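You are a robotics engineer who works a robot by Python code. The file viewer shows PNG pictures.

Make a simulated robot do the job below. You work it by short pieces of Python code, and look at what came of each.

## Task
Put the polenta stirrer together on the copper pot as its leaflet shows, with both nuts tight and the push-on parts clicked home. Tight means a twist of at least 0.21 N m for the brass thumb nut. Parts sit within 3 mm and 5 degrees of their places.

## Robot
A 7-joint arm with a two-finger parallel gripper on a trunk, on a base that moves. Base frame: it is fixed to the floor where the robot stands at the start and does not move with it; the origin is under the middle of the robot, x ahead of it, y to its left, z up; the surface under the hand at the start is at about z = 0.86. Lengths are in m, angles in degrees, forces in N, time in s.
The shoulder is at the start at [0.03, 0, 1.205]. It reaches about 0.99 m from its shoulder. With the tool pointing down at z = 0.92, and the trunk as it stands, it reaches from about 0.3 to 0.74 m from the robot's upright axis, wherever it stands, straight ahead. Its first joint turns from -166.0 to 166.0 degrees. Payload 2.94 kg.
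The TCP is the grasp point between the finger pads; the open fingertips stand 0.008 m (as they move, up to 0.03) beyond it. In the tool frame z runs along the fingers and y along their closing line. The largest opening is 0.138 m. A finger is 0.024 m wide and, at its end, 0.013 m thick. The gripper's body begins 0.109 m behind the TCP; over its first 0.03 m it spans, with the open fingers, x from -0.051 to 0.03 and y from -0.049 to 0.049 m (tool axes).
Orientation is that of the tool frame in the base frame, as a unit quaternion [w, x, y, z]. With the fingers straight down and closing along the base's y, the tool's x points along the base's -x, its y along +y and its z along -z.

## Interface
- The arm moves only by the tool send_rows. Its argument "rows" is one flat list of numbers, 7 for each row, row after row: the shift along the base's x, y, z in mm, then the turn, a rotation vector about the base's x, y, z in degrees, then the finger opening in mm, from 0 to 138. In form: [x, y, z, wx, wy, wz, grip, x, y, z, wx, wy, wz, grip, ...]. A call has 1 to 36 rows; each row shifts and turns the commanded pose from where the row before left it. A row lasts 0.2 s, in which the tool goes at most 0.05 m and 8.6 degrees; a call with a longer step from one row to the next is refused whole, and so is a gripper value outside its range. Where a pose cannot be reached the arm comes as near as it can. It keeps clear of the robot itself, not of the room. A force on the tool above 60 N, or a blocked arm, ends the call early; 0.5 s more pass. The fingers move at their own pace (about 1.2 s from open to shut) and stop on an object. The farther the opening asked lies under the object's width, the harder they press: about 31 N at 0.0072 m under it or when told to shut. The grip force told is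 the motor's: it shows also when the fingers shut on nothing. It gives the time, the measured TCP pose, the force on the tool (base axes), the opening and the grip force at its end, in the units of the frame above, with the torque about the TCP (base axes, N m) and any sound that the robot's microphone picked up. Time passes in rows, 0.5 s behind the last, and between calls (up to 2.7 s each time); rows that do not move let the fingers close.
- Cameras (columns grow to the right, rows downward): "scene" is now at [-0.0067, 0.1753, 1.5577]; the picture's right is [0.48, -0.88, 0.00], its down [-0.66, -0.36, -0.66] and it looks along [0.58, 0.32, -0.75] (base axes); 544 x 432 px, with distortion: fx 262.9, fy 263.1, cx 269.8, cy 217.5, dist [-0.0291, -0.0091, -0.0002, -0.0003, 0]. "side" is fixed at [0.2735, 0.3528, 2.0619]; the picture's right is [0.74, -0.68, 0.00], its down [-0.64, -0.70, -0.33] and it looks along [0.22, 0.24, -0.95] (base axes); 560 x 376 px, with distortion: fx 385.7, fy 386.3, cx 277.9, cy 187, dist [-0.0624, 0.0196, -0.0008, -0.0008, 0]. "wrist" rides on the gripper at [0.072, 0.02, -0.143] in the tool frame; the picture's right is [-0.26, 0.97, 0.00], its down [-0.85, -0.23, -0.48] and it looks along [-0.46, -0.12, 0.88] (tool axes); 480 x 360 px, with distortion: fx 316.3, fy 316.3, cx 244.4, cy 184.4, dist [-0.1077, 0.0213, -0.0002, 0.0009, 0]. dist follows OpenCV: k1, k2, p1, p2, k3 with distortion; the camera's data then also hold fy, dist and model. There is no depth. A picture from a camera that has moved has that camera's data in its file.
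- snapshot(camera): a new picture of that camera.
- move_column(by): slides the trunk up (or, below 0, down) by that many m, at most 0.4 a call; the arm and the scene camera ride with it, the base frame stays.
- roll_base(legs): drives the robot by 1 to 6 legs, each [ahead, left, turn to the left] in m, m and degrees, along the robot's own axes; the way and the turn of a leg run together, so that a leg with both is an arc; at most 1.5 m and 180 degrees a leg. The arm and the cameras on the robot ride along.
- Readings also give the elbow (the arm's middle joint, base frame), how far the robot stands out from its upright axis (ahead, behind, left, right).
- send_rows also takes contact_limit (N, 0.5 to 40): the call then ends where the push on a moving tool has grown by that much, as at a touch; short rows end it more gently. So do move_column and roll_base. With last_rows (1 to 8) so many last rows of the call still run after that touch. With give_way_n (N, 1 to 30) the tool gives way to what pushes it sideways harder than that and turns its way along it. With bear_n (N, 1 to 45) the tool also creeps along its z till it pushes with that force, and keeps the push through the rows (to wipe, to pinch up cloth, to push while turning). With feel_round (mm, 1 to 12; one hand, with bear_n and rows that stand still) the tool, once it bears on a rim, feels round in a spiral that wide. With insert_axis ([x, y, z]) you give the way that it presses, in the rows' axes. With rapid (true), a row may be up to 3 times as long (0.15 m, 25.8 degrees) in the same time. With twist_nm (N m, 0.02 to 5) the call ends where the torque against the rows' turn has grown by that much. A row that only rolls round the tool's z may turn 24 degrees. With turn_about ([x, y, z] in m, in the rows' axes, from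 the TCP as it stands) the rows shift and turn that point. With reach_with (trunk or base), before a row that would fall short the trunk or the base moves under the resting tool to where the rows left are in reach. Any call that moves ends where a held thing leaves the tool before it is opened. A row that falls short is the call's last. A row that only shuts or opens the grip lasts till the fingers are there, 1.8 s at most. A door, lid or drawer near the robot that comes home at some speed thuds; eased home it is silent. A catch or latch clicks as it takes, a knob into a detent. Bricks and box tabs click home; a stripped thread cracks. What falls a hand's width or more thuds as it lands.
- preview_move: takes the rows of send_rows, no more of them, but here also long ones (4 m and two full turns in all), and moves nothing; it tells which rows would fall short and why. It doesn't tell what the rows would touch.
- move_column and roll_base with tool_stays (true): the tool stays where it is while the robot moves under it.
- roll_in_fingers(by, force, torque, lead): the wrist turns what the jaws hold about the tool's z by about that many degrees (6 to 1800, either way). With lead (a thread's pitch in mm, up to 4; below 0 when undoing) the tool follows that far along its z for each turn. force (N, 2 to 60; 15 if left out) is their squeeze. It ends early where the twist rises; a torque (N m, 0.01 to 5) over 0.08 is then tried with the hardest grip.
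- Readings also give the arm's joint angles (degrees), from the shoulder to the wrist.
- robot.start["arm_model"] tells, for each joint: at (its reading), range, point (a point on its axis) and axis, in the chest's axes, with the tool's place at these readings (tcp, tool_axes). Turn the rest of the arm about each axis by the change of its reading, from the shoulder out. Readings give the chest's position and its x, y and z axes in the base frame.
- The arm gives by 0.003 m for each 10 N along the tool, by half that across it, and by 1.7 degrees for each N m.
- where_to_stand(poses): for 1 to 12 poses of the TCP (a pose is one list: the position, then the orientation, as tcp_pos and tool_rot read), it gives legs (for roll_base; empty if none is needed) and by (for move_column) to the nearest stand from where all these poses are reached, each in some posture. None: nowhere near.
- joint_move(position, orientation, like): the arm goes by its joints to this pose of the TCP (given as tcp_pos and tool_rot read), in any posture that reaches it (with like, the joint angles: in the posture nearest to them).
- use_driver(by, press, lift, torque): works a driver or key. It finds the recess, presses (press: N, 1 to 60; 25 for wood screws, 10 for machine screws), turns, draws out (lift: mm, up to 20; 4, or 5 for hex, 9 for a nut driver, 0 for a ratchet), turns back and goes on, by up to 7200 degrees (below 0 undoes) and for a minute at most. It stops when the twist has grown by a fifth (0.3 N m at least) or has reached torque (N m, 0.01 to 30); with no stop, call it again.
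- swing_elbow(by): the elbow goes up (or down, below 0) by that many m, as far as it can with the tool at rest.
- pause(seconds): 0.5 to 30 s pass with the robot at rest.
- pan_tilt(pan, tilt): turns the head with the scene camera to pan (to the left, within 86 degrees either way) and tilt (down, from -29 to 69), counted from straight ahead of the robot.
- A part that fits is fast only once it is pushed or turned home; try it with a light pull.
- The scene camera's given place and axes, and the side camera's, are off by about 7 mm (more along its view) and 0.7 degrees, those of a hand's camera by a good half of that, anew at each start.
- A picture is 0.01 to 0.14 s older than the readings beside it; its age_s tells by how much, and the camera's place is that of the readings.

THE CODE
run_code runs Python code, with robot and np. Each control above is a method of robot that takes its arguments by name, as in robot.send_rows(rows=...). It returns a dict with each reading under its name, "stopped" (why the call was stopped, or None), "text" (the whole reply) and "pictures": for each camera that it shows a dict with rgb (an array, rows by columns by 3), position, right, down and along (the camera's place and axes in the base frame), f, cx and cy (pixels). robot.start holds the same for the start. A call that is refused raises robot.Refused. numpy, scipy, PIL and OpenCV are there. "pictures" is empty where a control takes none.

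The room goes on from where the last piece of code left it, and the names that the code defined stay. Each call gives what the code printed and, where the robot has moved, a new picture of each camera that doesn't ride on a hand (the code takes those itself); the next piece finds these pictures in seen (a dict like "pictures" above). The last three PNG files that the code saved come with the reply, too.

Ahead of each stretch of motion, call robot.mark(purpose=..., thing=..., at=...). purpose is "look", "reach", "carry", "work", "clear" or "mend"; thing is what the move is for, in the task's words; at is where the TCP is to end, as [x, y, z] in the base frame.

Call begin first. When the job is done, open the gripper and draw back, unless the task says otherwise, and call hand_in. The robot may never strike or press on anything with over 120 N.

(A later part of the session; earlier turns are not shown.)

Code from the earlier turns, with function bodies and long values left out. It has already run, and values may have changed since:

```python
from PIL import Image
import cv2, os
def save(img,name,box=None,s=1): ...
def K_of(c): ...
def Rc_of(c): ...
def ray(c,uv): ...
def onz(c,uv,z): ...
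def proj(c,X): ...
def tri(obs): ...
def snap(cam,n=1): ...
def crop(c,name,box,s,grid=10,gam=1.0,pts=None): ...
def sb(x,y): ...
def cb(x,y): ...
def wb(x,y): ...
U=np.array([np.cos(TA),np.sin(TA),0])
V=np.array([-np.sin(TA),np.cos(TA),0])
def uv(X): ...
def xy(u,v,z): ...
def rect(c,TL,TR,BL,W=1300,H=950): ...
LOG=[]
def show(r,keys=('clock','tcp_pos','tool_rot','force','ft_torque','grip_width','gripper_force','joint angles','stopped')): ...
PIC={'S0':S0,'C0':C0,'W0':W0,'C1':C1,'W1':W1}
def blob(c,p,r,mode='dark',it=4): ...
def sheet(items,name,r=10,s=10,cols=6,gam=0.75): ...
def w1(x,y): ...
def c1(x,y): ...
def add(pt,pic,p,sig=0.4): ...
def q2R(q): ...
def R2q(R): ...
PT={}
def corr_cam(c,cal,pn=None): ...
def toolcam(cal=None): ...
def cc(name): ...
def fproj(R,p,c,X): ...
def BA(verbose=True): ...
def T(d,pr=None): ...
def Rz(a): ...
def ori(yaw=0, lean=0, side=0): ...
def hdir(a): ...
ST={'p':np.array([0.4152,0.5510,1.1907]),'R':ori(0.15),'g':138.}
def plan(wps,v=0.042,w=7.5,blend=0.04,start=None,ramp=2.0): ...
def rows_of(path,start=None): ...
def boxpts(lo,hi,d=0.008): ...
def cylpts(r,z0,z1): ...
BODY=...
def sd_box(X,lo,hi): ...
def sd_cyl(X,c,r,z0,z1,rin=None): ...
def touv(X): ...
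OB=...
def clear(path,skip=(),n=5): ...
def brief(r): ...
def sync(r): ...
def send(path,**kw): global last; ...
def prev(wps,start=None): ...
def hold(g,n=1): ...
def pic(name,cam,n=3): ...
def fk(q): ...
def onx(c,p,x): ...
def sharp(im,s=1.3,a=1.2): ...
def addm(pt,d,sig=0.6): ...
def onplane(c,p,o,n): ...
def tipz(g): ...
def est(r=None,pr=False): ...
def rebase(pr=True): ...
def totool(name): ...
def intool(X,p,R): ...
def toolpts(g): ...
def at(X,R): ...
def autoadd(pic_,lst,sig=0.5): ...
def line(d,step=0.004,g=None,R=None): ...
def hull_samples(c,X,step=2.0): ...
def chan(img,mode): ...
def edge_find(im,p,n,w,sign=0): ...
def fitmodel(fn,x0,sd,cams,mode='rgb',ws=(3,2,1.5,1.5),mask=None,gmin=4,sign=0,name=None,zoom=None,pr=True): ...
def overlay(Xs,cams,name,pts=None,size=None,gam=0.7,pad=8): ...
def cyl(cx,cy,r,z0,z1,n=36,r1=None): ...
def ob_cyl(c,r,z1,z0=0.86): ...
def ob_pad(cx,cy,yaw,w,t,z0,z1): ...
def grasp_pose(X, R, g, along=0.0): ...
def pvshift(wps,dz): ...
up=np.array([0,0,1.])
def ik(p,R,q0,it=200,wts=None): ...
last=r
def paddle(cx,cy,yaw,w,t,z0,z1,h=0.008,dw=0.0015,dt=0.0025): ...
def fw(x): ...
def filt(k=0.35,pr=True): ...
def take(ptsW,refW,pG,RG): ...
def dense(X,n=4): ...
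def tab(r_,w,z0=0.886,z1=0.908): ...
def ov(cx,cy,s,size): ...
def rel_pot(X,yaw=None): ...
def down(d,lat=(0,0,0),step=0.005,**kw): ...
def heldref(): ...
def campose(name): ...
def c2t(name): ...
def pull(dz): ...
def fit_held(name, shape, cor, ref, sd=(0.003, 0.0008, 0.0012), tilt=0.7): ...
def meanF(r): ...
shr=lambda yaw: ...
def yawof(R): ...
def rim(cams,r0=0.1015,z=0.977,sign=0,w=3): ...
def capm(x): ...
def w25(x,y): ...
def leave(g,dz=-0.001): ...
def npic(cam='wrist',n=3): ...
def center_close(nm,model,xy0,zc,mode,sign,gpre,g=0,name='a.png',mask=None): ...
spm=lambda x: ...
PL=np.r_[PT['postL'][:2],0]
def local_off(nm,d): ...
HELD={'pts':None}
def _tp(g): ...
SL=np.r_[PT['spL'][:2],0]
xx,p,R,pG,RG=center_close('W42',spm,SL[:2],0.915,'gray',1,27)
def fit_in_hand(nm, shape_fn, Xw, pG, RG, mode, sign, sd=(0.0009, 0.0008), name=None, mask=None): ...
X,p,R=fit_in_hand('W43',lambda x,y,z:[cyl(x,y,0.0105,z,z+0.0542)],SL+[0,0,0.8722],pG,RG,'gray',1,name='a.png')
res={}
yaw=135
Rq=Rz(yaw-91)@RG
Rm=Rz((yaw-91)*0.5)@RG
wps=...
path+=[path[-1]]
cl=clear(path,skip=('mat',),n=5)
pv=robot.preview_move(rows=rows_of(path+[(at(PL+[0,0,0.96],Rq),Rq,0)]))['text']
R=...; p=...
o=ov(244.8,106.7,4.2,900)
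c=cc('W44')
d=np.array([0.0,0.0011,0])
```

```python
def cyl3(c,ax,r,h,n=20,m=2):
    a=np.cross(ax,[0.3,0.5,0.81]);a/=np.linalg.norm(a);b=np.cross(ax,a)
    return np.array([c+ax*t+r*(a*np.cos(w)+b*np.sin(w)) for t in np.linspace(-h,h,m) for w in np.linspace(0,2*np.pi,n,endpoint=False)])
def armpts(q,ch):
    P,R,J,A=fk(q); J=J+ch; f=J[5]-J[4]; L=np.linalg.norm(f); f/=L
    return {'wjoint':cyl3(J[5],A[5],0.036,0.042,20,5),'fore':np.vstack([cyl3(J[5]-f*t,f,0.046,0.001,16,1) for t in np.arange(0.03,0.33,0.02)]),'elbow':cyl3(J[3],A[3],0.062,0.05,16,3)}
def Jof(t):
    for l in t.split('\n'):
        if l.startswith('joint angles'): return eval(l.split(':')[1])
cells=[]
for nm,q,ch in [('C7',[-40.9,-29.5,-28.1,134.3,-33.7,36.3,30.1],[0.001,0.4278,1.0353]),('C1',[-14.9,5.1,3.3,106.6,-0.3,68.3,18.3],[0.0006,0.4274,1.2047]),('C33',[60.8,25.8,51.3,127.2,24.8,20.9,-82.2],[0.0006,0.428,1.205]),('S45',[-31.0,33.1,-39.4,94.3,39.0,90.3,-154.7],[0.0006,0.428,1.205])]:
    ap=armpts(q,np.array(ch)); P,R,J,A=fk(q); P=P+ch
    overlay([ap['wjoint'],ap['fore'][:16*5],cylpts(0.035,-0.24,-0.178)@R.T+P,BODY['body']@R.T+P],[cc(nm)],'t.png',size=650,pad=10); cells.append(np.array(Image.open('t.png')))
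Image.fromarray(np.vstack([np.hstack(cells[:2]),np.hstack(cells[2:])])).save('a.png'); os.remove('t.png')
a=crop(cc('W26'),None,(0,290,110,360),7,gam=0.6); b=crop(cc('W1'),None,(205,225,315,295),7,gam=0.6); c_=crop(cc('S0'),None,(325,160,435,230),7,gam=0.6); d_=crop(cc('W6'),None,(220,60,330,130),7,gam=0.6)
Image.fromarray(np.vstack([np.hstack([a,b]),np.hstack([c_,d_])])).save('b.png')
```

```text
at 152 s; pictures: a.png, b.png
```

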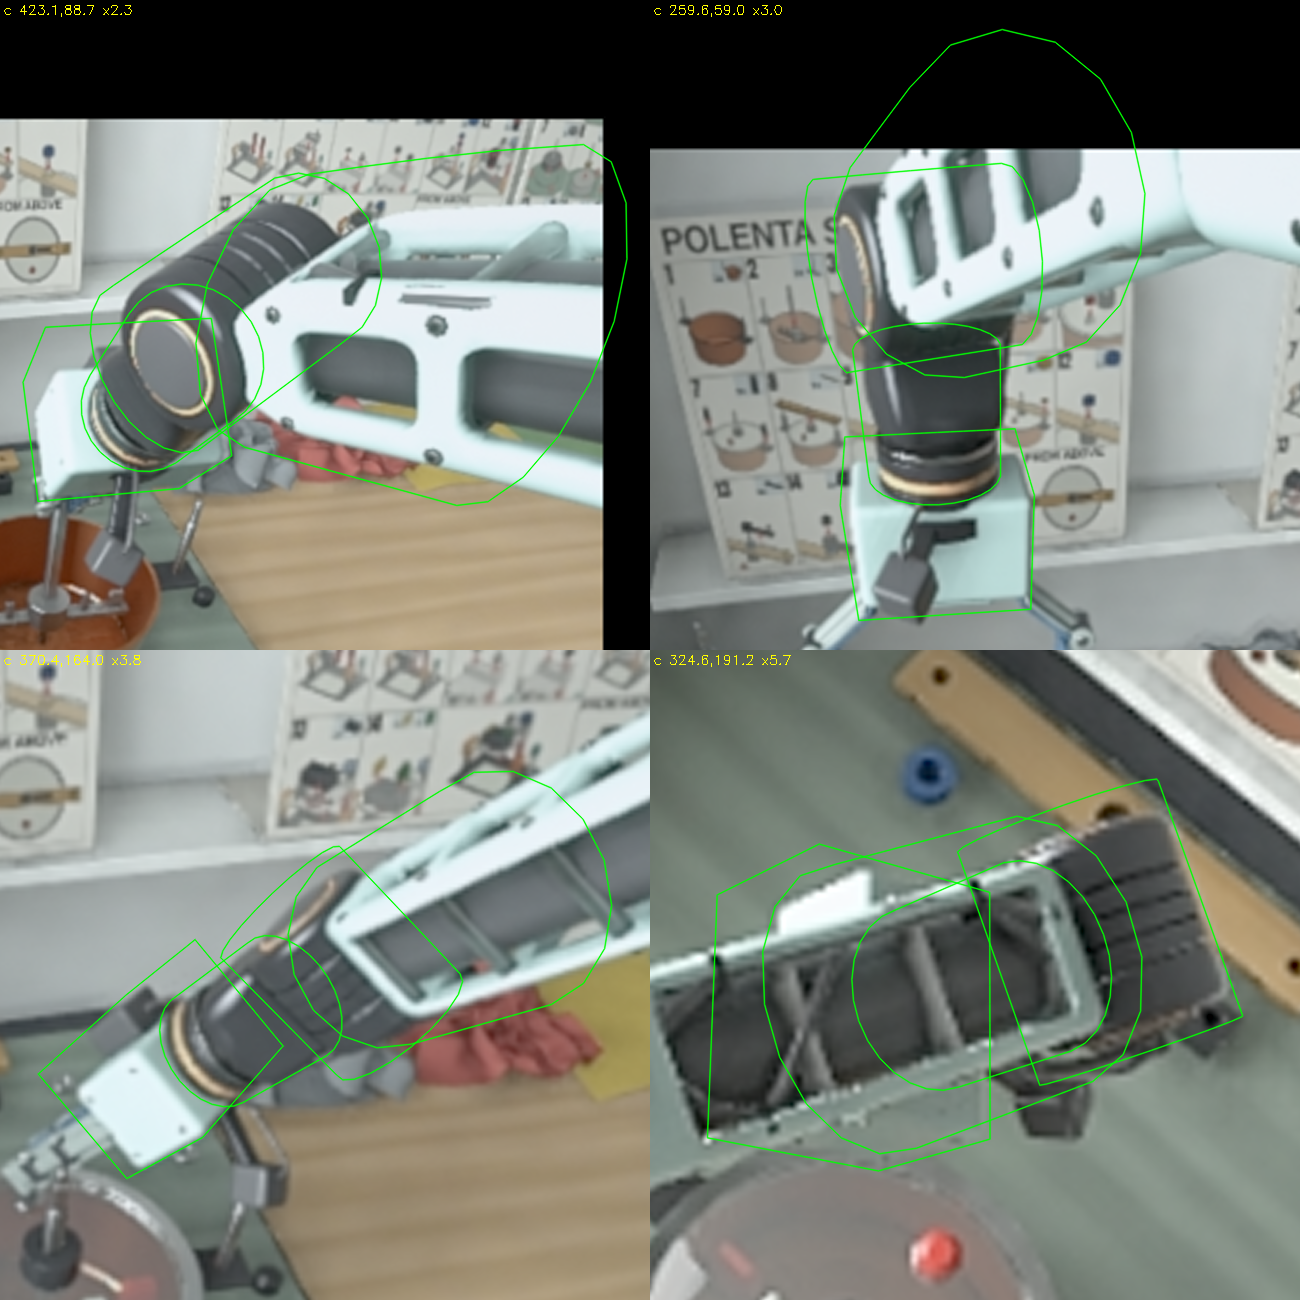

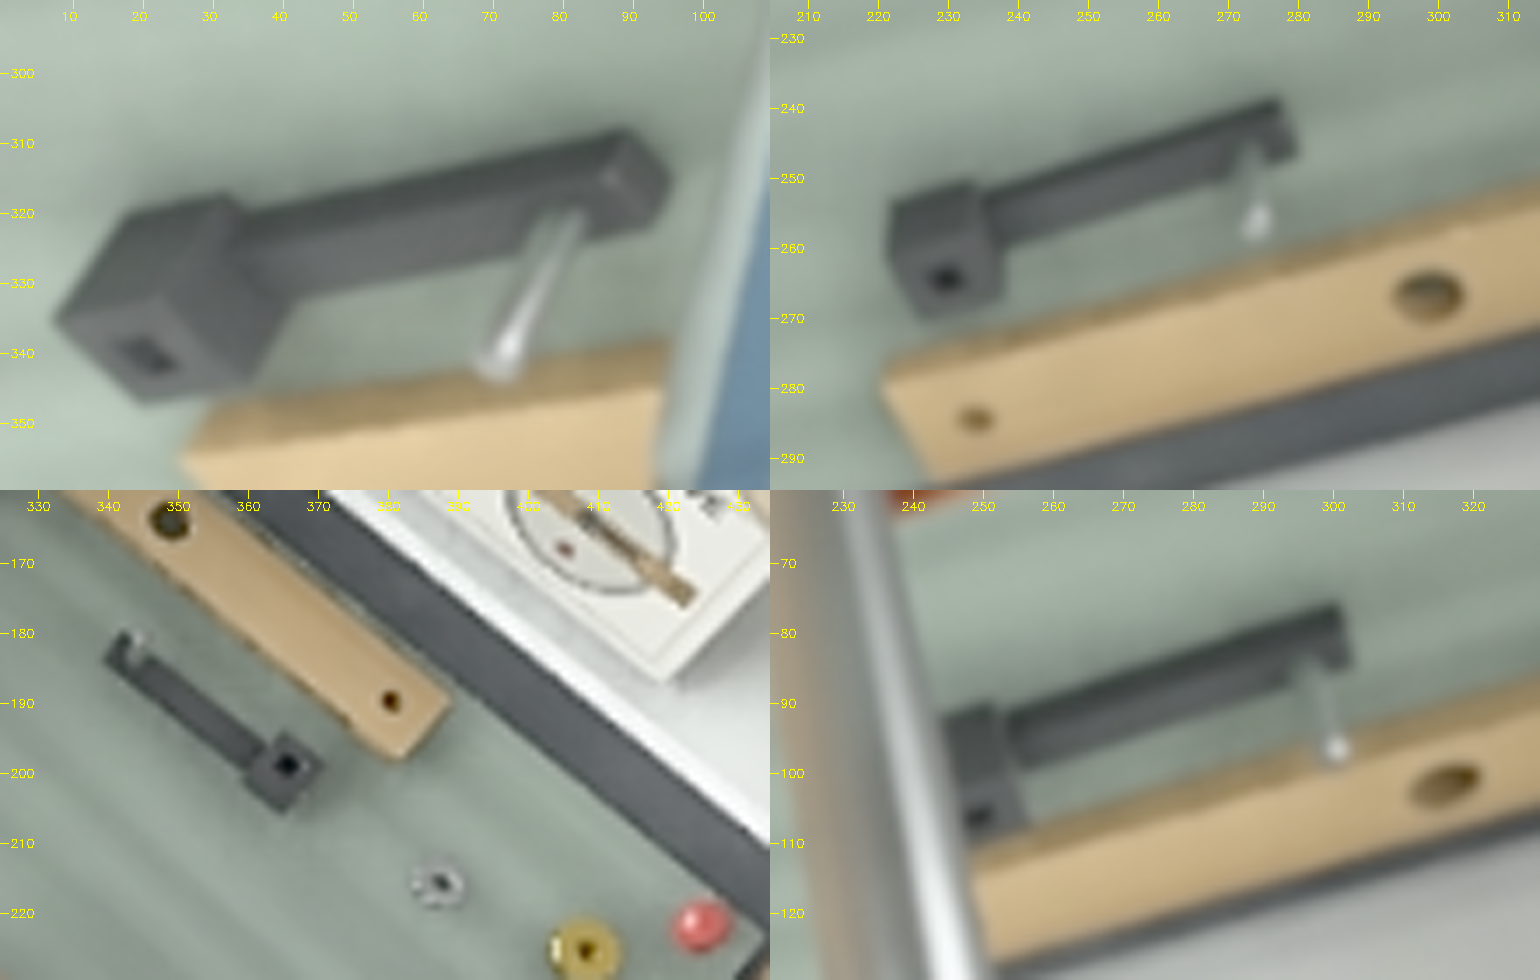

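```python
addm('crankH',{'W26':(20.8,340.3),'W1':(229.8,264.3),'S0':(365.6,198.8),'W6':(249.3,106.3),'W29':w25(756,811)},0.6)
addm('crankP',{'W26':(70.8,341.7),'W1':(274,257),'W6':(300.5,97.2),'S0':(345,180.7),'C6':(257,153.8)},0.7)
BA(False); print({k:np.round(uv(PT[k]),4) for k in('crankH','crankP','hL','hC','hR','brRfar','blue','shelfB','shelfT','wash2','nutRtop')})
c=cc('W26'); zH=PT['crankH'][2]
print('hub top corners',[np.round(uv(onz(c,q,zH)),4) for q in[(7,335.3),(22.8,332),(36,344.5),(20,347.3)]])
print('arm bottom near',np.round(uv(onz(c,(89.3,307.6),0.872)),4),'top near',np.round(uv(onplane(c,(86.8,314.8),onz(c,(89.3,307.6),0.872),U)),4),'far end',np.round(uv(onz(c,(92.3,322.3),0.882)),4))
```

```text
{'crankH': array([0.7565, 0.3727, 0.8976]), 'crankP': array([0.754 , 0.4576, 0.9131]), 'hL': array([0.8199, 0.6202, 0.8854]), 'hC': array([0.8191, 0.4886, 0.8855]), 'hR': array([0.8192, 0.3565, 0.8855]), 'brRfar': array([0.8382, 0.3361, 0.8861]), 'blue': array([0.7679, 0.5843, 0.8807]), 'shelfB': array([0.7718, 0.775 , 1.1065]), 'shelfT': array([0.77  , 0.7739, 1.1214]), 'wash2': array([0.7689, 0.2865, 0.8773]), 'nutRtop': array([0.7844, 0.2196, 0.8868])}
hub top corners [array([0.7444, 0.3605, 0.8976]), array([0.7433, 0.3864, 0.8976]), array([0.7678, 0.3874, 0.8976]), array([0.7684, 0.3612, 0.8976])]
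arm bottom near [0.7489 0.4657 0.872 ] top near [0.7489 0.4674 0.8828] far end [0.7632 0.4655 0.882 ]
at 152 s; pictures: none, as the robot has not moved
```

```python
import inspect
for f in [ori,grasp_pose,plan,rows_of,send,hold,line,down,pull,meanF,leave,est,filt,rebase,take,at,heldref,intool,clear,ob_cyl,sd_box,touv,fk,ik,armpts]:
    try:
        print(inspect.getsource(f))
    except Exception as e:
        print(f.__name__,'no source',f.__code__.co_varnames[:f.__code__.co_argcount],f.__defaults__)
print(ST); print(OB.keys()); print(last['text'] if isinstance(last,dict) else last)
```

```text
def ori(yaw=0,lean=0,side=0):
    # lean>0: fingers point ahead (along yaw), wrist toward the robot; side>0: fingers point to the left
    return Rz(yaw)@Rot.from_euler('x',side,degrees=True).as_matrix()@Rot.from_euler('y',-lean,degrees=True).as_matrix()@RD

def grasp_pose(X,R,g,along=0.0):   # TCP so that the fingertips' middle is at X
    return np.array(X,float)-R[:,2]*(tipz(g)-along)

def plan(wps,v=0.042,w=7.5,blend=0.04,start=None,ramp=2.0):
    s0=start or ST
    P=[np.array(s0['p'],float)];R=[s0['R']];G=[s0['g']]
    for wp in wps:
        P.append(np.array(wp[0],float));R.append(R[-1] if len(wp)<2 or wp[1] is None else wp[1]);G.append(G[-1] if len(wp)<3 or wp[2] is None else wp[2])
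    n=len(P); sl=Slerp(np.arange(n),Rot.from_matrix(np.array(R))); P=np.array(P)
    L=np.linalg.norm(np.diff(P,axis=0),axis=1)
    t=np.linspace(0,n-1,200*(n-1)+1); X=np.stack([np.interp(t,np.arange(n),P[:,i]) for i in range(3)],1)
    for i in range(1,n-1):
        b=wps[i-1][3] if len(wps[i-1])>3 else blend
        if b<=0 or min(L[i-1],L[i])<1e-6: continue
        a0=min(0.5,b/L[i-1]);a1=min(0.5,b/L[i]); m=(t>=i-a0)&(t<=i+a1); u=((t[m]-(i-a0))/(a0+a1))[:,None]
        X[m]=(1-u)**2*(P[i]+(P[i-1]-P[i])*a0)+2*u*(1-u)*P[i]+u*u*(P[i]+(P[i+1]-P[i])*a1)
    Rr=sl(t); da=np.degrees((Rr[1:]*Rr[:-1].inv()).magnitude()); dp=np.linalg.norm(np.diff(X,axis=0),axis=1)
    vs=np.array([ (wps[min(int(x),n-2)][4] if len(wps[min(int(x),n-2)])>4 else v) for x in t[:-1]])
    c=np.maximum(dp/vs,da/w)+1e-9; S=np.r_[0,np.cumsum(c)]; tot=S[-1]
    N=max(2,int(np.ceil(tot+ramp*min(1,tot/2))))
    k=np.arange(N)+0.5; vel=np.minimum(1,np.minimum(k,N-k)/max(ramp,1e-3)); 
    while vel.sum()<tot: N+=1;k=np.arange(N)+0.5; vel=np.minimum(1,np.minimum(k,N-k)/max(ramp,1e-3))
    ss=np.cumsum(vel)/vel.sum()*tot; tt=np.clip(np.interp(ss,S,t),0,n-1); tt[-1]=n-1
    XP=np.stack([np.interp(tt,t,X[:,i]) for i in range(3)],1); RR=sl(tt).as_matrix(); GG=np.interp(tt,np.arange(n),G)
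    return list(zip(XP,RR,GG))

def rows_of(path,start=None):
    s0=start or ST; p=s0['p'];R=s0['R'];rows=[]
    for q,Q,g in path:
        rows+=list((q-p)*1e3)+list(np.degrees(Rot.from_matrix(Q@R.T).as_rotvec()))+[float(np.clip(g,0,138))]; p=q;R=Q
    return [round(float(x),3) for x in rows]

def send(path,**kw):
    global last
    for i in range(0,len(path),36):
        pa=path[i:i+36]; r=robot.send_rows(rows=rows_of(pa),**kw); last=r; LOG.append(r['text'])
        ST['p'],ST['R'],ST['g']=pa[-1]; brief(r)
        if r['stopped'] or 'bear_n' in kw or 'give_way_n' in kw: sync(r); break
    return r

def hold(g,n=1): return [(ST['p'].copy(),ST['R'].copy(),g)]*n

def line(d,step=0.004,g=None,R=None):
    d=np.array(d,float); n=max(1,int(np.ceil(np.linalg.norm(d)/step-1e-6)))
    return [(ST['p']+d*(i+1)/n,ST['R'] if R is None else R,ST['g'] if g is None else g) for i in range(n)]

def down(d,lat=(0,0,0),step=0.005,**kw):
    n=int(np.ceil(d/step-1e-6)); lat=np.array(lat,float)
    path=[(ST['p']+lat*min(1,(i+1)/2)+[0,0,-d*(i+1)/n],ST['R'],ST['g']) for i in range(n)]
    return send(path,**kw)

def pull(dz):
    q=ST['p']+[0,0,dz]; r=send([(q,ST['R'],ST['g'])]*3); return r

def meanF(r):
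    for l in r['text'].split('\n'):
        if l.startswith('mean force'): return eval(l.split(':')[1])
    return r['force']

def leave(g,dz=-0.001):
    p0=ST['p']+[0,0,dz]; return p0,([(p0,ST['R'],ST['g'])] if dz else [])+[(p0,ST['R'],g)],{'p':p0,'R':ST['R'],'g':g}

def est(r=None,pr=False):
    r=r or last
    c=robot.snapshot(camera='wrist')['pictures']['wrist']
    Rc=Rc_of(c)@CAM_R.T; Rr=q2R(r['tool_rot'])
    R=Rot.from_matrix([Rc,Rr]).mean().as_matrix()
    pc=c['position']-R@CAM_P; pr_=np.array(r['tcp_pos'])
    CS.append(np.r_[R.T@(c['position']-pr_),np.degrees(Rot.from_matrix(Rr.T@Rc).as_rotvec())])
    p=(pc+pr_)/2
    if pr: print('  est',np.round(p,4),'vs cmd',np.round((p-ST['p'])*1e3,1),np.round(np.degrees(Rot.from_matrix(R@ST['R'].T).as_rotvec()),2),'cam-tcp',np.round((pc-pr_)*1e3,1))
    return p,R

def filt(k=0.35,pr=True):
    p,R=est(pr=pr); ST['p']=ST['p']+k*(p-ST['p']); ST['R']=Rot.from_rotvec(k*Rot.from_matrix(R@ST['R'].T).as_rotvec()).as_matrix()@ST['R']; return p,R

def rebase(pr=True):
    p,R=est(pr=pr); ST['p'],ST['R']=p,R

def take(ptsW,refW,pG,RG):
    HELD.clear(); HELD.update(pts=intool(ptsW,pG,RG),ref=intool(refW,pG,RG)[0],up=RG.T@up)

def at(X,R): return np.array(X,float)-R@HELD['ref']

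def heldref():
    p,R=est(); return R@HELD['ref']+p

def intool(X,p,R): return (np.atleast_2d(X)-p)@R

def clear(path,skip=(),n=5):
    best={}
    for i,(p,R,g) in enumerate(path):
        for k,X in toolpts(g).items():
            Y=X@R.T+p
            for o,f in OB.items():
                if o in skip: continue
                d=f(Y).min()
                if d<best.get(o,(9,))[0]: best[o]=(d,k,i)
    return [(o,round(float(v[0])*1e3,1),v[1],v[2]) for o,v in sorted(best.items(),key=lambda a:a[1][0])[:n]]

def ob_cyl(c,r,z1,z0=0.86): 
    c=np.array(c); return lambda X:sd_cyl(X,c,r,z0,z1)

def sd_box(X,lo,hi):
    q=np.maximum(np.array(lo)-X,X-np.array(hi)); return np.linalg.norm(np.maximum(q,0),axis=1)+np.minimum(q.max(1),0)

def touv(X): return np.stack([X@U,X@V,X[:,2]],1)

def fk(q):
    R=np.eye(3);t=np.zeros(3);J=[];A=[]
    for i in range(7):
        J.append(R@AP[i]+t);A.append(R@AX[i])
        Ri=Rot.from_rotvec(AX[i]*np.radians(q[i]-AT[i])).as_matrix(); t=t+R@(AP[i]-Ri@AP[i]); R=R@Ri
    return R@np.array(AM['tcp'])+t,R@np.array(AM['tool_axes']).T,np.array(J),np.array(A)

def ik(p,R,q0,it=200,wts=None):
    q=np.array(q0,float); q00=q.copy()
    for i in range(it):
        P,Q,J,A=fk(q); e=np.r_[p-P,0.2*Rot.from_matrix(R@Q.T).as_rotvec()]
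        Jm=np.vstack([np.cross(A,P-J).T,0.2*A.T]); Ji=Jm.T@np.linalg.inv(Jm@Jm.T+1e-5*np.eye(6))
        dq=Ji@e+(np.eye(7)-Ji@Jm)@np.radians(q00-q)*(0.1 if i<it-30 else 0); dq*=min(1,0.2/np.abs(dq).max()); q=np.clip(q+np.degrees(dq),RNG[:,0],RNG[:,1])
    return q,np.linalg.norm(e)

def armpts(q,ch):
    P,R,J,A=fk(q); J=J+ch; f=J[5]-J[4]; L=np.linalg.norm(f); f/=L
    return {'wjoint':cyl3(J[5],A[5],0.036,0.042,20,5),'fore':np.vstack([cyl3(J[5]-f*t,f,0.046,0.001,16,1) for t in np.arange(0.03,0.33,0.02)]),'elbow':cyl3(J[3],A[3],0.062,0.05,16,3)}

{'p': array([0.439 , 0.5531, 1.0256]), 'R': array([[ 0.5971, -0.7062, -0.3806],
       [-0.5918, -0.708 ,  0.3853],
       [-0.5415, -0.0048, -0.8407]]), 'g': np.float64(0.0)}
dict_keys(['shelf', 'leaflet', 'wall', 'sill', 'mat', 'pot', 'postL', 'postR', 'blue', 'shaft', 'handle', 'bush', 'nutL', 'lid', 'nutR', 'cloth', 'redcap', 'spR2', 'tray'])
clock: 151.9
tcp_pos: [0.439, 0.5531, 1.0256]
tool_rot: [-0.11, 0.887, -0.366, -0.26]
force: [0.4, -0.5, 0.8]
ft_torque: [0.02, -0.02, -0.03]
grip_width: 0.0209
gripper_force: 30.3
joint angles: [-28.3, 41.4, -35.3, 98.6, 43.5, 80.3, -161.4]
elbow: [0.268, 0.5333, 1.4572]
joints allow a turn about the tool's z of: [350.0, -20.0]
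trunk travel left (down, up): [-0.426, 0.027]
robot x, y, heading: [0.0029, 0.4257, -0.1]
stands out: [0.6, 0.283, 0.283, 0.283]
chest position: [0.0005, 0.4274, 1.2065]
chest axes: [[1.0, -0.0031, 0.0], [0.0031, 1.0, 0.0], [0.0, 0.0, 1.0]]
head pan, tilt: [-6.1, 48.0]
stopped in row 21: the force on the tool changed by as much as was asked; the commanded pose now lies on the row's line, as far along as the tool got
at 152 s; pictures: none, as the robot has not moved
```

```python
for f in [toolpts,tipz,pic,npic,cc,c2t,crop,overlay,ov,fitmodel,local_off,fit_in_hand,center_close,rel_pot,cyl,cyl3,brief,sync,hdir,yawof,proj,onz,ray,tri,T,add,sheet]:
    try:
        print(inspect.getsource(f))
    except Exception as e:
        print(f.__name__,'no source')
print(list(PT.keys()))
n1,c1=npic('side',1); n2,c2=npic('scene',1)
from PIL import Image
Image.fromarray(c1['rgb']).resize((1120,752),Image.LANCZOS).save('side_now.png')
Image.fromarray(c2['rgb']).resize((1088,864),Image.LANCZOS).save('scene_now.png')
```

```text
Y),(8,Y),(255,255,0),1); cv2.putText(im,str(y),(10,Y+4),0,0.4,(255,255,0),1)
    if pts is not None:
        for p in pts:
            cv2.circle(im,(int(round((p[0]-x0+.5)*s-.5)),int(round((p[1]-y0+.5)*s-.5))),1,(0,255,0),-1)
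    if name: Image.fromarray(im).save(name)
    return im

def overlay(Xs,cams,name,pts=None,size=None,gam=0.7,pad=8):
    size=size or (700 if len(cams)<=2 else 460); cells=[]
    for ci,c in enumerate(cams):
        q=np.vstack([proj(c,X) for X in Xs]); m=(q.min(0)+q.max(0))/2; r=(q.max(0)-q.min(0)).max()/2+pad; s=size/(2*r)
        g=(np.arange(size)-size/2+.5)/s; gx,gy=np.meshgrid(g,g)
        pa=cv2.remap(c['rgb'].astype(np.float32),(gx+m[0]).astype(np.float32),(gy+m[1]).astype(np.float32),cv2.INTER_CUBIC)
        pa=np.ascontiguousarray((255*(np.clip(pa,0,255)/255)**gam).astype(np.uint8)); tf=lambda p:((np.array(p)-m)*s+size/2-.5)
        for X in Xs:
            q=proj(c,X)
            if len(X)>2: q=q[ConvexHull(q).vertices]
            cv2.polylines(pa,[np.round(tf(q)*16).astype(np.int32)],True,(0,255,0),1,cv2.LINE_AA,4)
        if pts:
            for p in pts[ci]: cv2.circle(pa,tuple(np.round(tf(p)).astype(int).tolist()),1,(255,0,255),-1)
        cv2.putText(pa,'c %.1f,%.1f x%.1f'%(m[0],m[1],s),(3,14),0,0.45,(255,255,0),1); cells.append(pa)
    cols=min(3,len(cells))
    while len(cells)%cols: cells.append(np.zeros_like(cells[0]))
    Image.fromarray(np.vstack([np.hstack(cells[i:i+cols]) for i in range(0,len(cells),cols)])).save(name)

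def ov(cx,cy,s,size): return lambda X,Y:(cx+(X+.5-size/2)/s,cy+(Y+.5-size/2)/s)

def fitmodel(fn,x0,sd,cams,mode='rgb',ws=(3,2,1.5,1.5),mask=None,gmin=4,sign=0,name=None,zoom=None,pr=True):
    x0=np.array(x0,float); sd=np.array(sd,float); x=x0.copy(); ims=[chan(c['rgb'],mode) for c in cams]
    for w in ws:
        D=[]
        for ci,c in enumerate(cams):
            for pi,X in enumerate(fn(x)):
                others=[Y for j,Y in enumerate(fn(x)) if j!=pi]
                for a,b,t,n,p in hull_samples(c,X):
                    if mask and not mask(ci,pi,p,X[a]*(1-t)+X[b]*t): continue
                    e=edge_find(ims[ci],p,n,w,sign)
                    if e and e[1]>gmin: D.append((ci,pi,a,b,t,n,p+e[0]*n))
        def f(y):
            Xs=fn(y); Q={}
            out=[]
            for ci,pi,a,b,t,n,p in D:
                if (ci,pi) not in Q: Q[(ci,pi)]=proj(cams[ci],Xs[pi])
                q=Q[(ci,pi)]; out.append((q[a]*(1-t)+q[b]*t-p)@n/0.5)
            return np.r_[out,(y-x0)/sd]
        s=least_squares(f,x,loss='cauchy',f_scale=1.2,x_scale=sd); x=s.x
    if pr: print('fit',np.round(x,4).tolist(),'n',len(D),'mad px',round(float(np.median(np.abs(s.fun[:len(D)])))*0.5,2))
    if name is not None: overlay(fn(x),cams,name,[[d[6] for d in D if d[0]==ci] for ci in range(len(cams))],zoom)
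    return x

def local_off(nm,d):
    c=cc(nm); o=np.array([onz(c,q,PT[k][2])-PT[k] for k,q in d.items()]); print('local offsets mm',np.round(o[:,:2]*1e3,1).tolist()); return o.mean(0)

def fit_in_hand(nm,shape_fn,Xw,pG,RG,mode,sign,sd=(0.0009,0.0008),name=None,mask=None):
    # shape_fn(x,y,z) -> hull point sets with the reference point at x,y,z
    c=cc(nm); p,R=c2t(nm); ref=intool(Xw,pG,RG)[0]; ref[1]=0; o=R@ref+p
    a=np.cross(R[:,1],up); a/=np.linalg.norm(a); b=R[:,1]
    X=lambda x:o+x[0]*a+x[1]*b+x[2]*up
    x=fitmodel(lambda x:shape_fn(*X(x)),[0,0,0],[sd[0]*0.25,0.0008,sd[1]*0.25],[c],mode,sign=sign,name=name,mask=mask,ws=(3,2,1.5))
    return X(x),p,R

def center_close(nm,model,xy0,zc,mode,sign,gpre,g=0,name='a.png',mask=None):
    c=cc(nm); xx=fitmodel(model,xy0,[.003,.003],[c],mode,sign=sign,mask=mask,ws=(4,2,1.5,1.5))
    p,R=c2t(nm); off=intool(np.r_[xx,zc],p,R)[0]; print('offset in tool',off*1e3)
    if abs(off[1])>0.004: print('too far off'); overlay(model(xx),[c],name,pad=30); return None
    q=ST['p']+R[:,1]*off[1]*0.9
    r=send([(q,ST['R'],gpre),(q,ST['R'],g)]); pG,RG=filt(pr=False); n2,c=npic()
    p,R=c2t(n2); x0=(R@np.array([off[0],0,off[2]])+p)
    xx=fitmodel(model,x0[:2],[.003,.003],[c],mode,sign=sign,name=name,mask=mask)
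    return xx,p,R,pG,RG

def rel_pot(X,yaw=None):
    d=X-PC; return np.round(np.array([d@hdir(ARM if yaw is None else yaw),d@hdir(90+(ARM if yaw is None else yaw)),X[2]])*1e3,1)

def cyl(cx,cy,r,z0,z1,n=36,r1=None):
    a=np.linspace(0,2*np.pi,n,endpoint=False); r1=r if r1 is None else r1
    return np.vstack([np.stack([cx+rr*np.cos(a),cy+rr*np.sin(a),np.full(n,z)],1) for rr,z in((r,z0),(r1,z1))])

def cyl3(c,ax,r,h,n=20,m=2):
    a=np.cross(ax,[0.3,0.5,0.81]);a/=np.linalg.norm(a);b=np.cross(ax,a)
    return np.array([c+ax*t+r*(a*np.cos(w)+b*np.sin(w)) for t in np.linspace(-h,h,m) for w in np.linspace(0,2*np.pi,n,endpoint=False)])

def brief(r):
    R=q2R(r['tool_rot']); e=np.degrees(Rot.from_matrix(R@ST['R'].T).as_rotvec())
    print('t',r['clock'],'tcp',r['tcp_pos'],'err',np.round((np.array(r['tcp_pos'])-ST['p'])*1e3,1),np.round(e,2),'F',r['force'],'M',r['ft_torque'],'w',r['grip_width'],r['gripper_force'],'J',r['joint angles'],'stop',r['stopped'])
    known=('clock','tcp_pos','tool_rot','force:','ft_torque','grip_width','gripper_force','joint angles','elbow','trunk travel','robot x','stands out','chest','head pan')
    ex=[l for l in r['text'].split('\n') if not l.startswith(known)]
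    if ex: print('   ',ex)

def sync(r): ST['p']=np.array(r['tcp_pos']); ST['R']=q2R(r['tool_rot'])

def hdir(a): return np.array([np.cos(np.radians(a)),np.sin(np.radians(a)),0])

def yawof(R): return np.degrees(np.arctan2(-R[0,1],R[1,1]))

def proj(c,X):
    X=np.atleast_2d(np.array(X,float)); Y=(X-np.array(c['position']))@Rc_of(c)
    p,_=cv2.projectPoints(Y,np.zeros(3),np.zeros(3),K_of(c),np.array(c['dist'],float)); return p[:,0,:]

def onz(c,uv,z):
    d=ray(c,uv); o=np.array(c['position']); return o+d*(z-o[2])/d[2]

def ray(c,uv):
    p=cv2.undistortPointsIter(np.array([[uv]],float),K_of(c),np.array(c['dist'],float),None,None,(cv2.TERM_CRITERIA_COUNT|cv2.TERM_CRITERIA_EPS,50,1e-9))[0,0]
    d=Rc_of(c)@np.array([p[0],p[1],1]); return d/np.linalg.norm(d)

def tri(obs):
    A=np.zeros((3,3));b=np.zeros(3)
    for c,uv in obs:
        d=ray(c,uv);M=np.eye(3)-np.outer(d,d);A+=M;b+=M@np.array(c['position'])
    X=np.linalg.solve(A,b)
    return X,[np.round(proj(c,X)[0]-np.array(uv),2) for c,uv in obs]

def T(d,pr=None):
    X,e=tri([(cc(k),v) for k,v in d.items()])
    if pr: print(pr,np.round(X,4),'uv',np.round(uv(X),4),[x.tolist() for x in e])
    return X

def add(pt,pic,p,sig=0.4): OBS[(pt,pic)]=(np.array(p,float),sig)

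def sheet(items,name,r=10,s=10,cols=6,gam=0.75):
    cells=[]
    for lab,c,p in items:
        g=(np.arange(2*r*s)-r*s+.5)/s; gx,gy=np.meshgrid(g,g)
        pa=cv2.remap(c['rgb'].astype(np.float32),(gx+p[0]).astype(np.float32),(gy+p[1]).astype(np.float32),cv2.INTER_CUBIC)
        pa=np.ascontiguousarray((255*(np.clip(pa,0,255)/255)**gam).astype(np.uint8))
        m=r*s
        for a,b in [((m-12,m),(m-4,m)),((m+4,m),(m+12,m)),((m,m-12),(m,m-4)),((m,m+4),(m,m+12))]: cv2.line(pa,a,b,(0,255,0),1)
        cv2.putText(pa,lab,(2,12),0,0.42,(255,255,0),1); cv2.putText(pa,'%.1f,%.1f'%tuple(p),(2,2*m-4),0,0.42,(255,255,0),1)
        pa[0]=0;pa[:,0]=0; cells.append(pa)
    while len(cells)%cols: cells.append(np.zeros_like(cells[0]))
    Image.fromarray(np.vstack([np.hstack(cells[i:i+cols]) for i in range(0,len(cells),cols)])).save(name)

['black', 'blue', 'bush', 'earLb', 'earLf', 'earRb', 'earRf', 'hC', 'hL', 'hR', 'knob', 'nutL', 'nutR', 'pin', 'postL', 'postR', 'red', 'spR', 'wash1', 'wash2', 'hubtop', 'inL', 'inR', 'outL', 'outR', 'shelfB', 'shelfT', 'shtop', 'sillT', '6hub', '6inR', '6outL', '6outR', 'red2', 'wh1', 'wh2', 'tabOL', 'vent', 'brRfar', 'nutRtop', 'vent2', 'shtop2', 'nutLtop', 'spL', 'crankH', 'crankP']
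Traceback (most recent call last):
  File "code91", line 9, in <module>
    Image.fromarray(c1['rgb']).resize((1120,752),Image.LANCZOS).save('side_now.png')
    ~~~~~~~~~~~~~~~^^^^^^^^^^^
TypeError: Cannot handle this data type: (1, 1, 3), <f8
at 152 s; pictures: none, as the robot has not moved
```

```python
u8=lambda a:np.clip(a,0,255).astype(np.uint8)
Image.fromarray(u8(c1['rgb'])).resize((1120,752),Image.LANCZOS).save('side_now.png')
Image.fromarray(u8(c2['rgb'])).resize((1088,864),Image.LANCZOS).save('scene_now.png')
print({k:np.round(v,4).tolist() for k,v in PT.items() if k in('hC','hL','hR','crankH','crankP','blue','black','bush','wash1','wash2','nutR','nutL','earLb','earLf','earRb','earRf','postL','postR','shtop','shtop2','shelfB','shelfT','brRfar')})
```

```text
{'black': [0.4803, 0.2298, 0.8804], 'blue': [0.7158, 0.6471, 0.8807], 'bush': [0.3717, 0.6193, 0.8866], 'earLb': [0.4457, 0.5841, 0.9644], 'earLf': [0.4109, 0.5829, 0.9643], 'earRb': [0.4567, 0.2826, 0.9644], 'earRf': [0.4217, 0.2816, 0.9644], 'hC': [0.7749, 0.5561, 0.8855], 'hL': [0.7645, 0.6873, 0.8854], 'hR': [0.7861, 0.4245, 0.8855], 'nutL': [0.2843, 0.7983, 0.8819], 'nutR': [0.7635, 0.285, 0.8831], 'postL': [0.4287, 0.5649, 1.0524], 'postR': [0.4389, 0.3015, 1.0523], 'wash1': [0.6376, 0.2563, 0.8754], 'wash2': [0.7419, 0.3505, 0.8773], 'shelfB': [0.7035, 0.8375, 1.1065], 'shelfT': [0.7018, 0.8362, 1.1214], 'shtop': [0.7105, 0.8011, 1.0862], 'brRfar': [0.8068, 0.4057, 0.8861], 'shtop2': [0.4331, 0.4337, 1.0923], 'crankH': [0.7222, 0.4353, 0.8976], 'crankP': [0.7126, 0.5197, 0.9131]}
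at 152 s; pictures: side_now.png, scene_now.png
```

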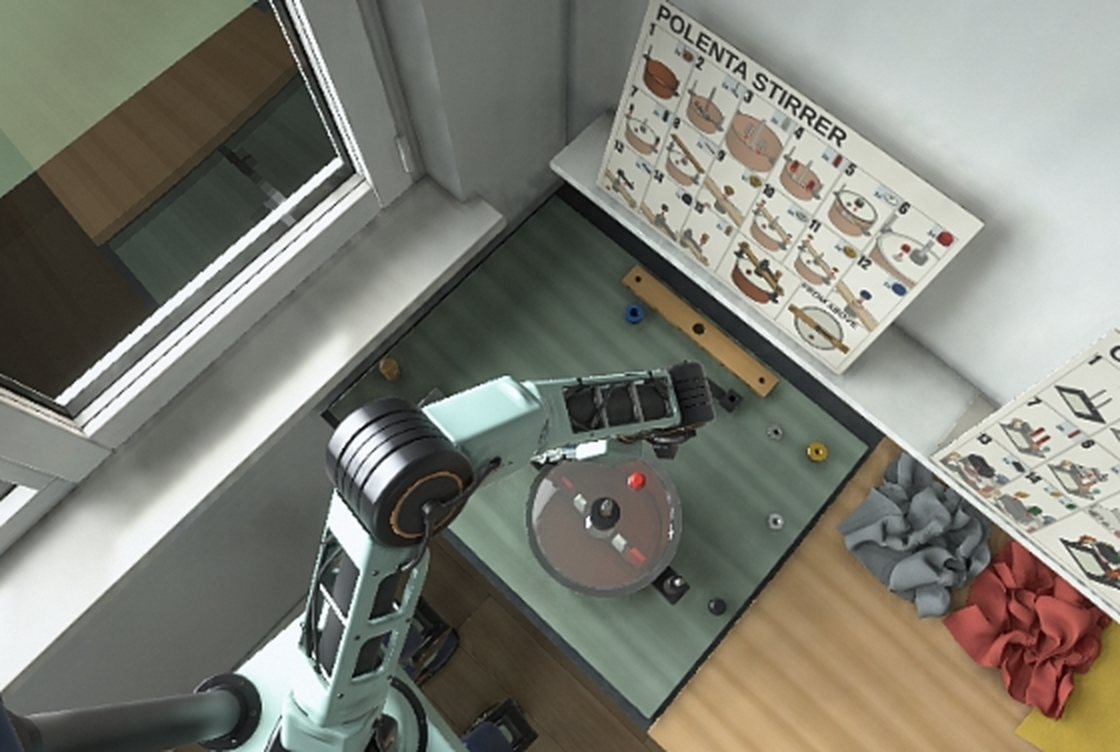

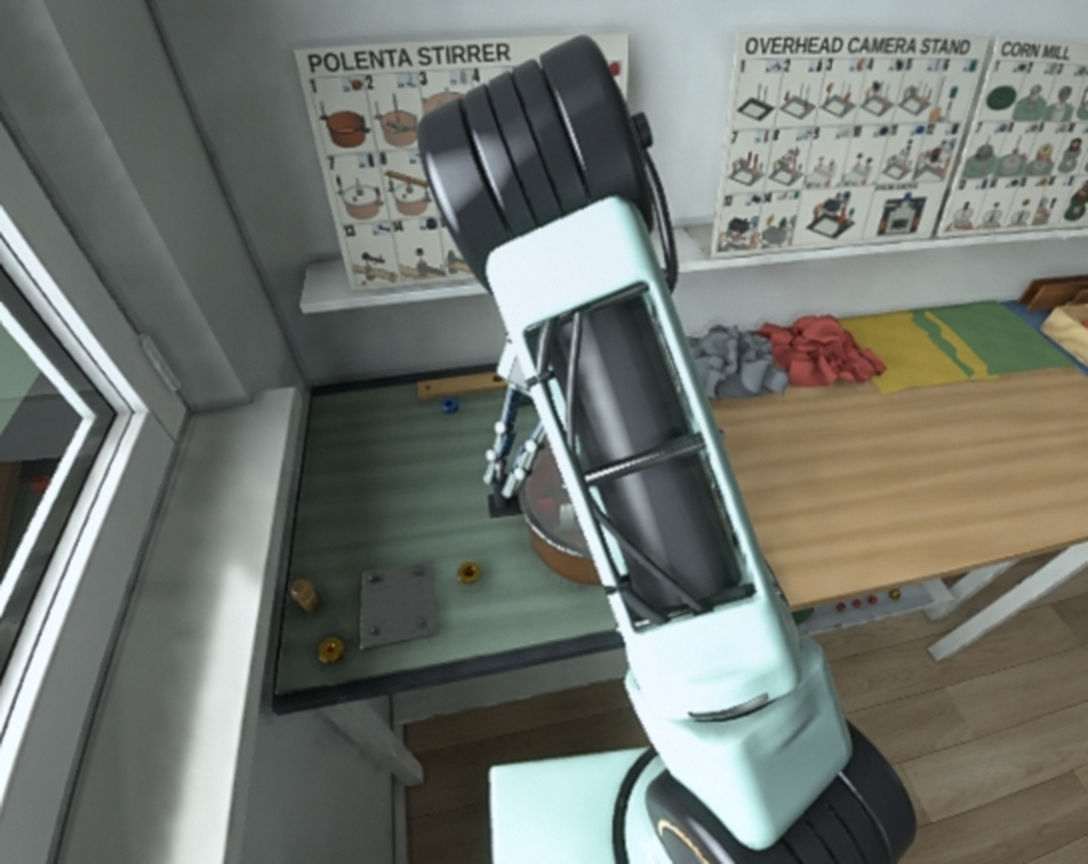

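```python
print({k:(np.round(v.min(0),3).tolist(),np.round(v.max(0),3).tolist(),len(v)) for k,v in BODY.items()})
OB['spL2']=ob_cyl(PL,0.0108,1.019,0.96)
OB['shelf']=lambda X:sd_box(touv(X),[0.771,-1,1.105],[0.92,0.778,1.122])
def ob_crank(X):
    Y=touv(X)
    return np.minimum.reduce([sd_box(Y,[0.7565-.0135,0.3727-.0135,0.86],[0.7565+.0135,0.3727+.0135,0.898]),sd_box(Y,[0.746,0.37,0.86],[0.764,0.468,0.884]),sd_cyl(X,PT['crankP'],0.005,0.86,0.914)])
OB['crank']=ob_crank
OB['wash1']=ob_cyl(PT['wash1'],0.012,0.878);OB['wash2']=ob_cyl(PT['wash2'],0.012,0.878);OB['black']=ob_cyl(PT['black'],0.012,0.893)
BY=np.degrees(np.arctan2(*(PT['hL']-PT['hR'])[[1,0]]))-90; print('bridge yaw',BY,np.linalg.norm(PT['hL']-PT['hR']))
def bridge_pts(C,yaw,step=0.008):
    return boxpts([-.02,-.152,-.0125],[.02,.152,0],step)@Rz(yaw).T+C
def armclear(q,ch,obs=('shelf','leaflet','wall','shaft','postR','postL','lid','cloth')):
    best={}
    for k,X in armpts(q,ch).items():
        for o in obs:
            d=OB[o](X).min()
            if d<best.get(k,(9,))[0]: best[k]=(d,o)
    return {k:(round(v[0]*1e3,1),v[1]) for k,v in best.items()}
HELD={'pts':None}
for lean in(62,64,66):
  for bx in(0.09,0.11,0.13):
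    R=ori(BY-90,-lean); Xf=PT['hC']-hdir(BY+90)*0.013; Xf[2]=0.885
    p=grasp_pose(Xf,R,56); ch=np.array([0.0006+bx,0.4275,1.205])
    for q0 in([10,70,0,40,90,70,0],[10,70,-20,40,-90,-70,170]):
        q,e=ik(p-ch,R,q0)
        print(lean,bx,np.round(q),round(e,4),armclear(q,ch))
    print('   ',clear([(p,R,56)]))
```

```text
{'body': ([-0.051, -0.049, -0.178], [0.03, 0.049, -0.109], 720), 'cam': ([0.03, 0.002, -0.18], [0.102, 0.042, -0.134], 398), 'wrist': ([-0.044, -0.044, -0.312], [0.044, 0.044, -0.178], 840)}
bridge yaw 4.683435393431282 0.2636743709805137
62 0.09 [ 11.  98. -16.  13.  74.  96.  63.] 0.0038 {'wjoint': (np.float64(15.0), 'wall'), 'fore': (np.float64(10.5), 'shelf'), 'elbow': (np.float64(23.3), 'postR')}
62 0.09 [  9.  99. -28.  13. -94. -97. 172.] 0.2465 {'wjoint': (np.float64(14.6), 'wall'), 'fore': (np.float64(10.3), 'shelf'), 'elbow': (np.float64(26.3), 'postR')}
    [('mat', 2.4, 'fing', 0), ('crank', 7.1, 'fing', 0), ('wall', 11.1, 'fing', 0), ('shelf', 20.9, 'wrist', 0), ('wash2', 38.4, 'body', 0)]
62 0.11 [  8.  88. -14.  35.  72.  92.  51.] 0.0 {'wjoint': (np.float64(9.5), 'wall'), 'fore': (np.float64(-2.7), 'shelf'), 'elbow': (np.float64(46.2), 'shaft')}
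62 0.11 [  4.  90. -31.  36. -92. -98. 172.] 0.2036 {'wjoint': (np.float64(9.5), 'wall'), 'fore': (np.float64(-3.1), 'shelf'), 'elbow': (np.float64(34.3), 'shaft')}
    [('mat', 2.4, 'fing', 0), ('crank', 7.1, 'fing', 0), ('wall', 11.1, 'fing', 0), ('shelf', 20.9, 'wrist', 0), ('wash2', 38.4, 'body', 0)]
62 0.13 [  8.  83. -14.  47.  71.  90.  45.] 0.0 {'wjoint': (np.float64(8.7), 'wall'), 'fore': (np.float64(-5.7), 'shelf'), 'elbow': (np.float64(81.2), 'shaft')}
62 0.13 [  1.  86. -32.  47. -92. -98. 172.] 0.181 {'wjoint': (np.float64(8.7), 'wall'), 'fore': (np.float64(-7.9), 'shelf'), 'elbow': (np.float64(61.3), 'shaft')}
    [('mat', 2.4, 'fing', 0), ('crank', 7.1, 'fing', 0), ('wall', 11.1, 'fing', 0), ('shelf', 20.9, 'wrist', 0), ('wash2', 38.4, 'body', 0)]
64 0.09 [ 11.  98. -15.  15.  74.  96.  61.] 0.0071 {'wjoint': (np.float64(18.5), 'wall'), 'fore': (np.float64(17.3), 'shelf'), 'elbow': (np.float64(24.3), 'postR')}
64 0.09 [ 10. 100. -27.  12. -93. -98. 172.] 0.2462 {'wjoint': (np.float64(18.2), 'wall'), 'fore': (np.float64(18.3), 'shelf'), 'elbow': (np.float64(20.3), 'postR')}
    [('mat', 2.2, 'fing', 0), ('crank', 6.3, 'fing', 0), ('wall', 11.1, 'fing', 0), ('shelf', 30.8, 'wrist', 0), ('wash2', 33.1, 'body', 0)]
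64 0.11 [  9.  90. -14.  32.  72.  94.  52.] 0.0 {'wjoint': (np.float64(9.6), 'wall'), 'fore': (np.float64(2.5), 'shelf'), 'elbow': (np.float64(40.3), 'shaft')}
64 0.11 [  5.  92. -29.  33. -92. -98. 172.] 0.2071 {'wjoint': (np.float64(9.6), 'wall'), 'fore': (np.float64(4.4), 'shelf'), 'elbow': (np.float64(27.4), 'shaft')}
    [('mat', 2.2, 'fing', 0), ('crank', 6.3, 'fing', 0), ('wall', 11.1, 'fing', 0), ('shelf', 30.8, 'wrist', 0), ('wash2', 33.1, 'body', 0)]
64 0.13 [  8.  84. -13.  45.  71.  92.  46.] 0.0 {'wjoint': (np.float64(8.8), 'wall'), 'fore': (np.float64(-4.2), 'shelf'), 'elbow': (np.float64(74.5), 'shaft')}
64 0.13 [  2.  87. -31.  45. -92. -99. 172.] 0.1826 {'wjoint': (np.float64(8.9), 'wall'), 'fore': (np.float64(-3.6), 'shelf'), 'elbow': (np.float64(56.8), 'shaft')}
    [('mat', 2.2, 'fing', 0), ('crank', 6.3, 'fing', 0), ('wall', 11.1, 'fing', 0), ('shelf', 30.8, 'wrist', 0), ('wash2', 33.1, 'body', 0)]
66 0.09 [ 12.  99. -14.  13.  75.  97.  61.] 0.0108 {'wjoint': (np.float64(21.7), 'wall'), 'fore': (np.float64(26.1), 'shelf'), 'elbow': (np.float64(16.2), 'postR')}
66 0.09 [ 11. 102. -26.   9. -93. -98. 172.] 0.2438 {'wjoint': (np.float64(22.1), 'wall'), 'fore': (np.float64(27.5), 'shelf'), 'elbow': (np.float64(15.3), 'postR')}
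    [('mat', 2.0, 'fing', 0), ('crank', 5.7, 'fing', 0), ('wall', 11.1, 'fing', 0), ('wash2', 27.6, 'body', 0), ('shelf', 40.9, 'wrist', 0)]
66 0.11 [ 10.  93. -13.  29.  73.  95.  53.] 0.0 {'wjoint': (np.float64(9.8), 'wall'), 'fore': (np.float64(13.0), 'shelf'), 'elbow': (np.float64(30.8), 'shaft')}
66 0.11 [  7.  94. -28.  29. -92. -99. 172.] 0.2118 {'wjoint': (np.float64(9.8), 'wall'), 'fore': (np.float64(14.4), 'shelf'), 'elbow': (np.float64(25.0), 'shaft')}
    [('mat', 2.0, 'fing', 0), ('crank', 5.7, 'fing', 0), ('wall', 11.1, 'fing', 0), ('wash2', 27.6, 'body', 0), ('shelf', 40.9, 'wrist', 0)]
66 0.13 [  9.  86. -13.  43.  72.  93.  46.] 0.0 {'wjoint': (np.float64(8.7), 'wall'), 'fore': (np.float64(1.3), 'shelf'), 'elbow': (np.float64(68.2), 'shaft')}
66 0.13 [  3.  88. -29.  43. -92. -99. 172.] 0.1847 {'wjoint': (np.float64(8.7), 'wall'), 'fore': (np.float64(1.3), 'shelf'), 'elbow': (np.float64(50.2), 'shaft')}
    [('mat', 2.0, 'fing', 0), ('crank', 5.7, 'fing', 0), ('wall', 11.1, 'fing', 0), ('wash2', 27.6, 'body', 0), ('shelf', 40.9, 'wrist', 0)]
at 152 s; pictures: none, as the robot has not moved
```

```python
def rd(t):
    d={}
    for l in t.split('\n'):
        k=l.split(':')[0]
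        if k in('clock','tcp_pos','tool_rot','joint angles','elbow','chest position'): d[k]=np.array(eval(l.split(':')[1]))
    return d
def swivel(q):
    P,R,J,A=fk(q); s=J[1];w=J[5];e=J[3]; a=(w-s)/np.linalg.norm(w-s); v=(e-s)-a*((e-s)@a); l=np.cross(up,a); l/=np.linalg.norm(l); u_=np.cross(a,l)
    return np.degrees(np.arctan2(v@l,v@u_))
prev=None
for t in LOG:
    d=rd(t)
    if 'joint angles' not in d: continue
    q=d['joint angles']
    if prev is None or np.abs(q-prev).max()>8: print(d['clock'],d['tcp_pos'],q,round(swivel(q)),d['chest position'][2]); prev=q
print(list(PIC.keys()))
```

```text
7.7 [0.6103 0.6485 1.2786] [-26.5   8.6   2.7 103.6 -43.8  27.4  56.4] 0 1.2043
11.9 [0.6414 0.7707 1.0558] [-20.3  26.1  16.1  83.7 -24.6  33.2  25.8] -8 1.0353
13.1 [0.7016 0.7991 1.0352] [-22.9  38.7  15.   66.  -25.4  39.   24.6] -10 1.0353
19.1 [0.4263 0.4336 1.1545] [-43.1 -31.7 -26.  123.7 -29.8  48.3  26.4] -24 1.0353
20.8 [0.4251 0.4327 1.0799] [-40.9 -29.5 -28.1 134.3 -33.7  36.3  30.1] -21 1.0351
24.1 [0.4257 0.4334 1.0426] [-38.2 -26.3 -28.4 139.5 -35.8  27.9  32.4] -17 1.0353
31.8 [0.3063 0.6954 0.9931] [-68.4  26.7 -21.5 117.4   1.   46.3 132.7] 10 1.2054
33.4 [0.3057 0.6868 0.9349] [-66.4  33.3 -19.6 120.    3.4  36.4 131.1] 11 1.2054
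38.4 [0.432  0.4766 0.9908] [-40.2  27.3 -29.8 119.7   2.4  38.4  99.4] 13 1.2054
50.2 [0.3019 0.7387 0.9362] [-33.7  28.6  10.3 127.5  15.5  17.6 -66.9] -5 1.2058
55.0 [0.4351 0.3883 0.9717] [   4.5   27.5   -9.9  119.3   25.7   39.4 -126.5] 5 1.2063
63.4 [0.3781 0.752  0.9542] [-38.6  34.7   5.2 108.   -3.6  36.8 -49.4] -3 1.2069
68.7 [0.4369 0.3629 0.9927] [  -0.5   24.   -11.7  119.2    9.5   38.3 -110.1] 5 1.2064
78.2 [0.3831 0.6884 0.9546] [-43.4  31.3  -7.4 114.7   5.3  34.7 118. ] 4 1.2065
82.3 [0.4297 0.5026 0.992 ] [-25.3  23.7 -15.6 120.6   8.3  37.   91.8] 6 1.2065
91.1 [0.5299 0.7551 0.9716] [-30.7  48.6   4.7  76.9  -4.5  54.7  33.1] -4 1.2065
98.0 [0.4335 0.4334 1.1475] [ -4.2   7.2  -3.5 111.7   0.7  60.9  -0.8] 0 1.2065
104.0 [0.4349 0.4338 1.0215] [ -3.6  18.7  -3.  120.4   1.7  40.8  -1.8] 1 1.2064
108.5 [0.7569 0.2537 0.9463] [ 21.5  56.7   7.6  74.1  15.3  19.3 -34.4] -6 1.2065
111.3 [0.8007 0.2537 0.9047] [ 18.4  67.4   5.3  59.2  14.8  23.  -31.7] -5 1.2065
115.8 [0.4902 0.428  1.0435] [ 60.8  25.8  51.3 127.2  24.8  20.9 -82.2] -20 1.2062
117.2 [0.4954 0.4246 1.0369] [ 58.3  34.7  48.9 116.1  12.7  36.  -92.9] -26 1.2062
124.5 [0.6988 0.2844 0.929 ] [ 16.2  60.3   6.7  62.1  -4.5  49.3 -12.9] -6 1.2062
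128.2 [0.4347 0.3022 1.1204] [ 26.8   7.    8.1 117.7   3.1  47.2 -23. ] -1 1.2062
133.1 [0.4348 0.301  1.0216] [ 26.   16.6   7.4 124.2   2.4  30.9 -23.2] -2 1.2061
140.1 [0.3064 0.7884 0.9558] [ -60.1   31.5  -24.7  132.3   98.1   37.2 -142. ] 13 1.2065
147.1 [0.4393 0.5534 1.1223] [ -31.    33.1  -39.4   94.3   39.    90.3 -154.7] 21 1.2054
151.9 [0.439  0.5531 1.0256] [ -28.3   41.4  -35.3   98.6   43.5   80.3 -161.4] 23 1.2065
['S0', 'C0', 'W0', 'C1', 'W1', 'W2', 'C2', 'S2', 'W3', 'C3', 'S3', 'W4', 'W5', 'W6', 'C6', 'S6', 'W7', 'C7', 'S7', 'W8', 'C8', 'W9', 'C9', 'S9', 'W10', 'W11', 'W12', 'W13', 'S13', 'C13', 'W14', 'W15', 'W16', 'W17', 'W18', 'W19', 'W20', 'S20', 'W21', 'W22', 'W23', 'S23', 'W24', 'W25', 'W26', 'S26', 'C26', 'W27', 'W28', 'C28', 'S28', 'W29', 'C29', 'W30', 'S30', 'C30', 'W31', 'W32', 'W33', 'C33', 'S33', 'W34', 'W35', 'W36', 'S36', 'W37', 'W38', 'W39', 'S40', 'C41', 'W42', 'W43', 'W44', 'S45', 'C46', 'S47', 'C48']
at 152 s; pictures: none, as the robot has not moved
```

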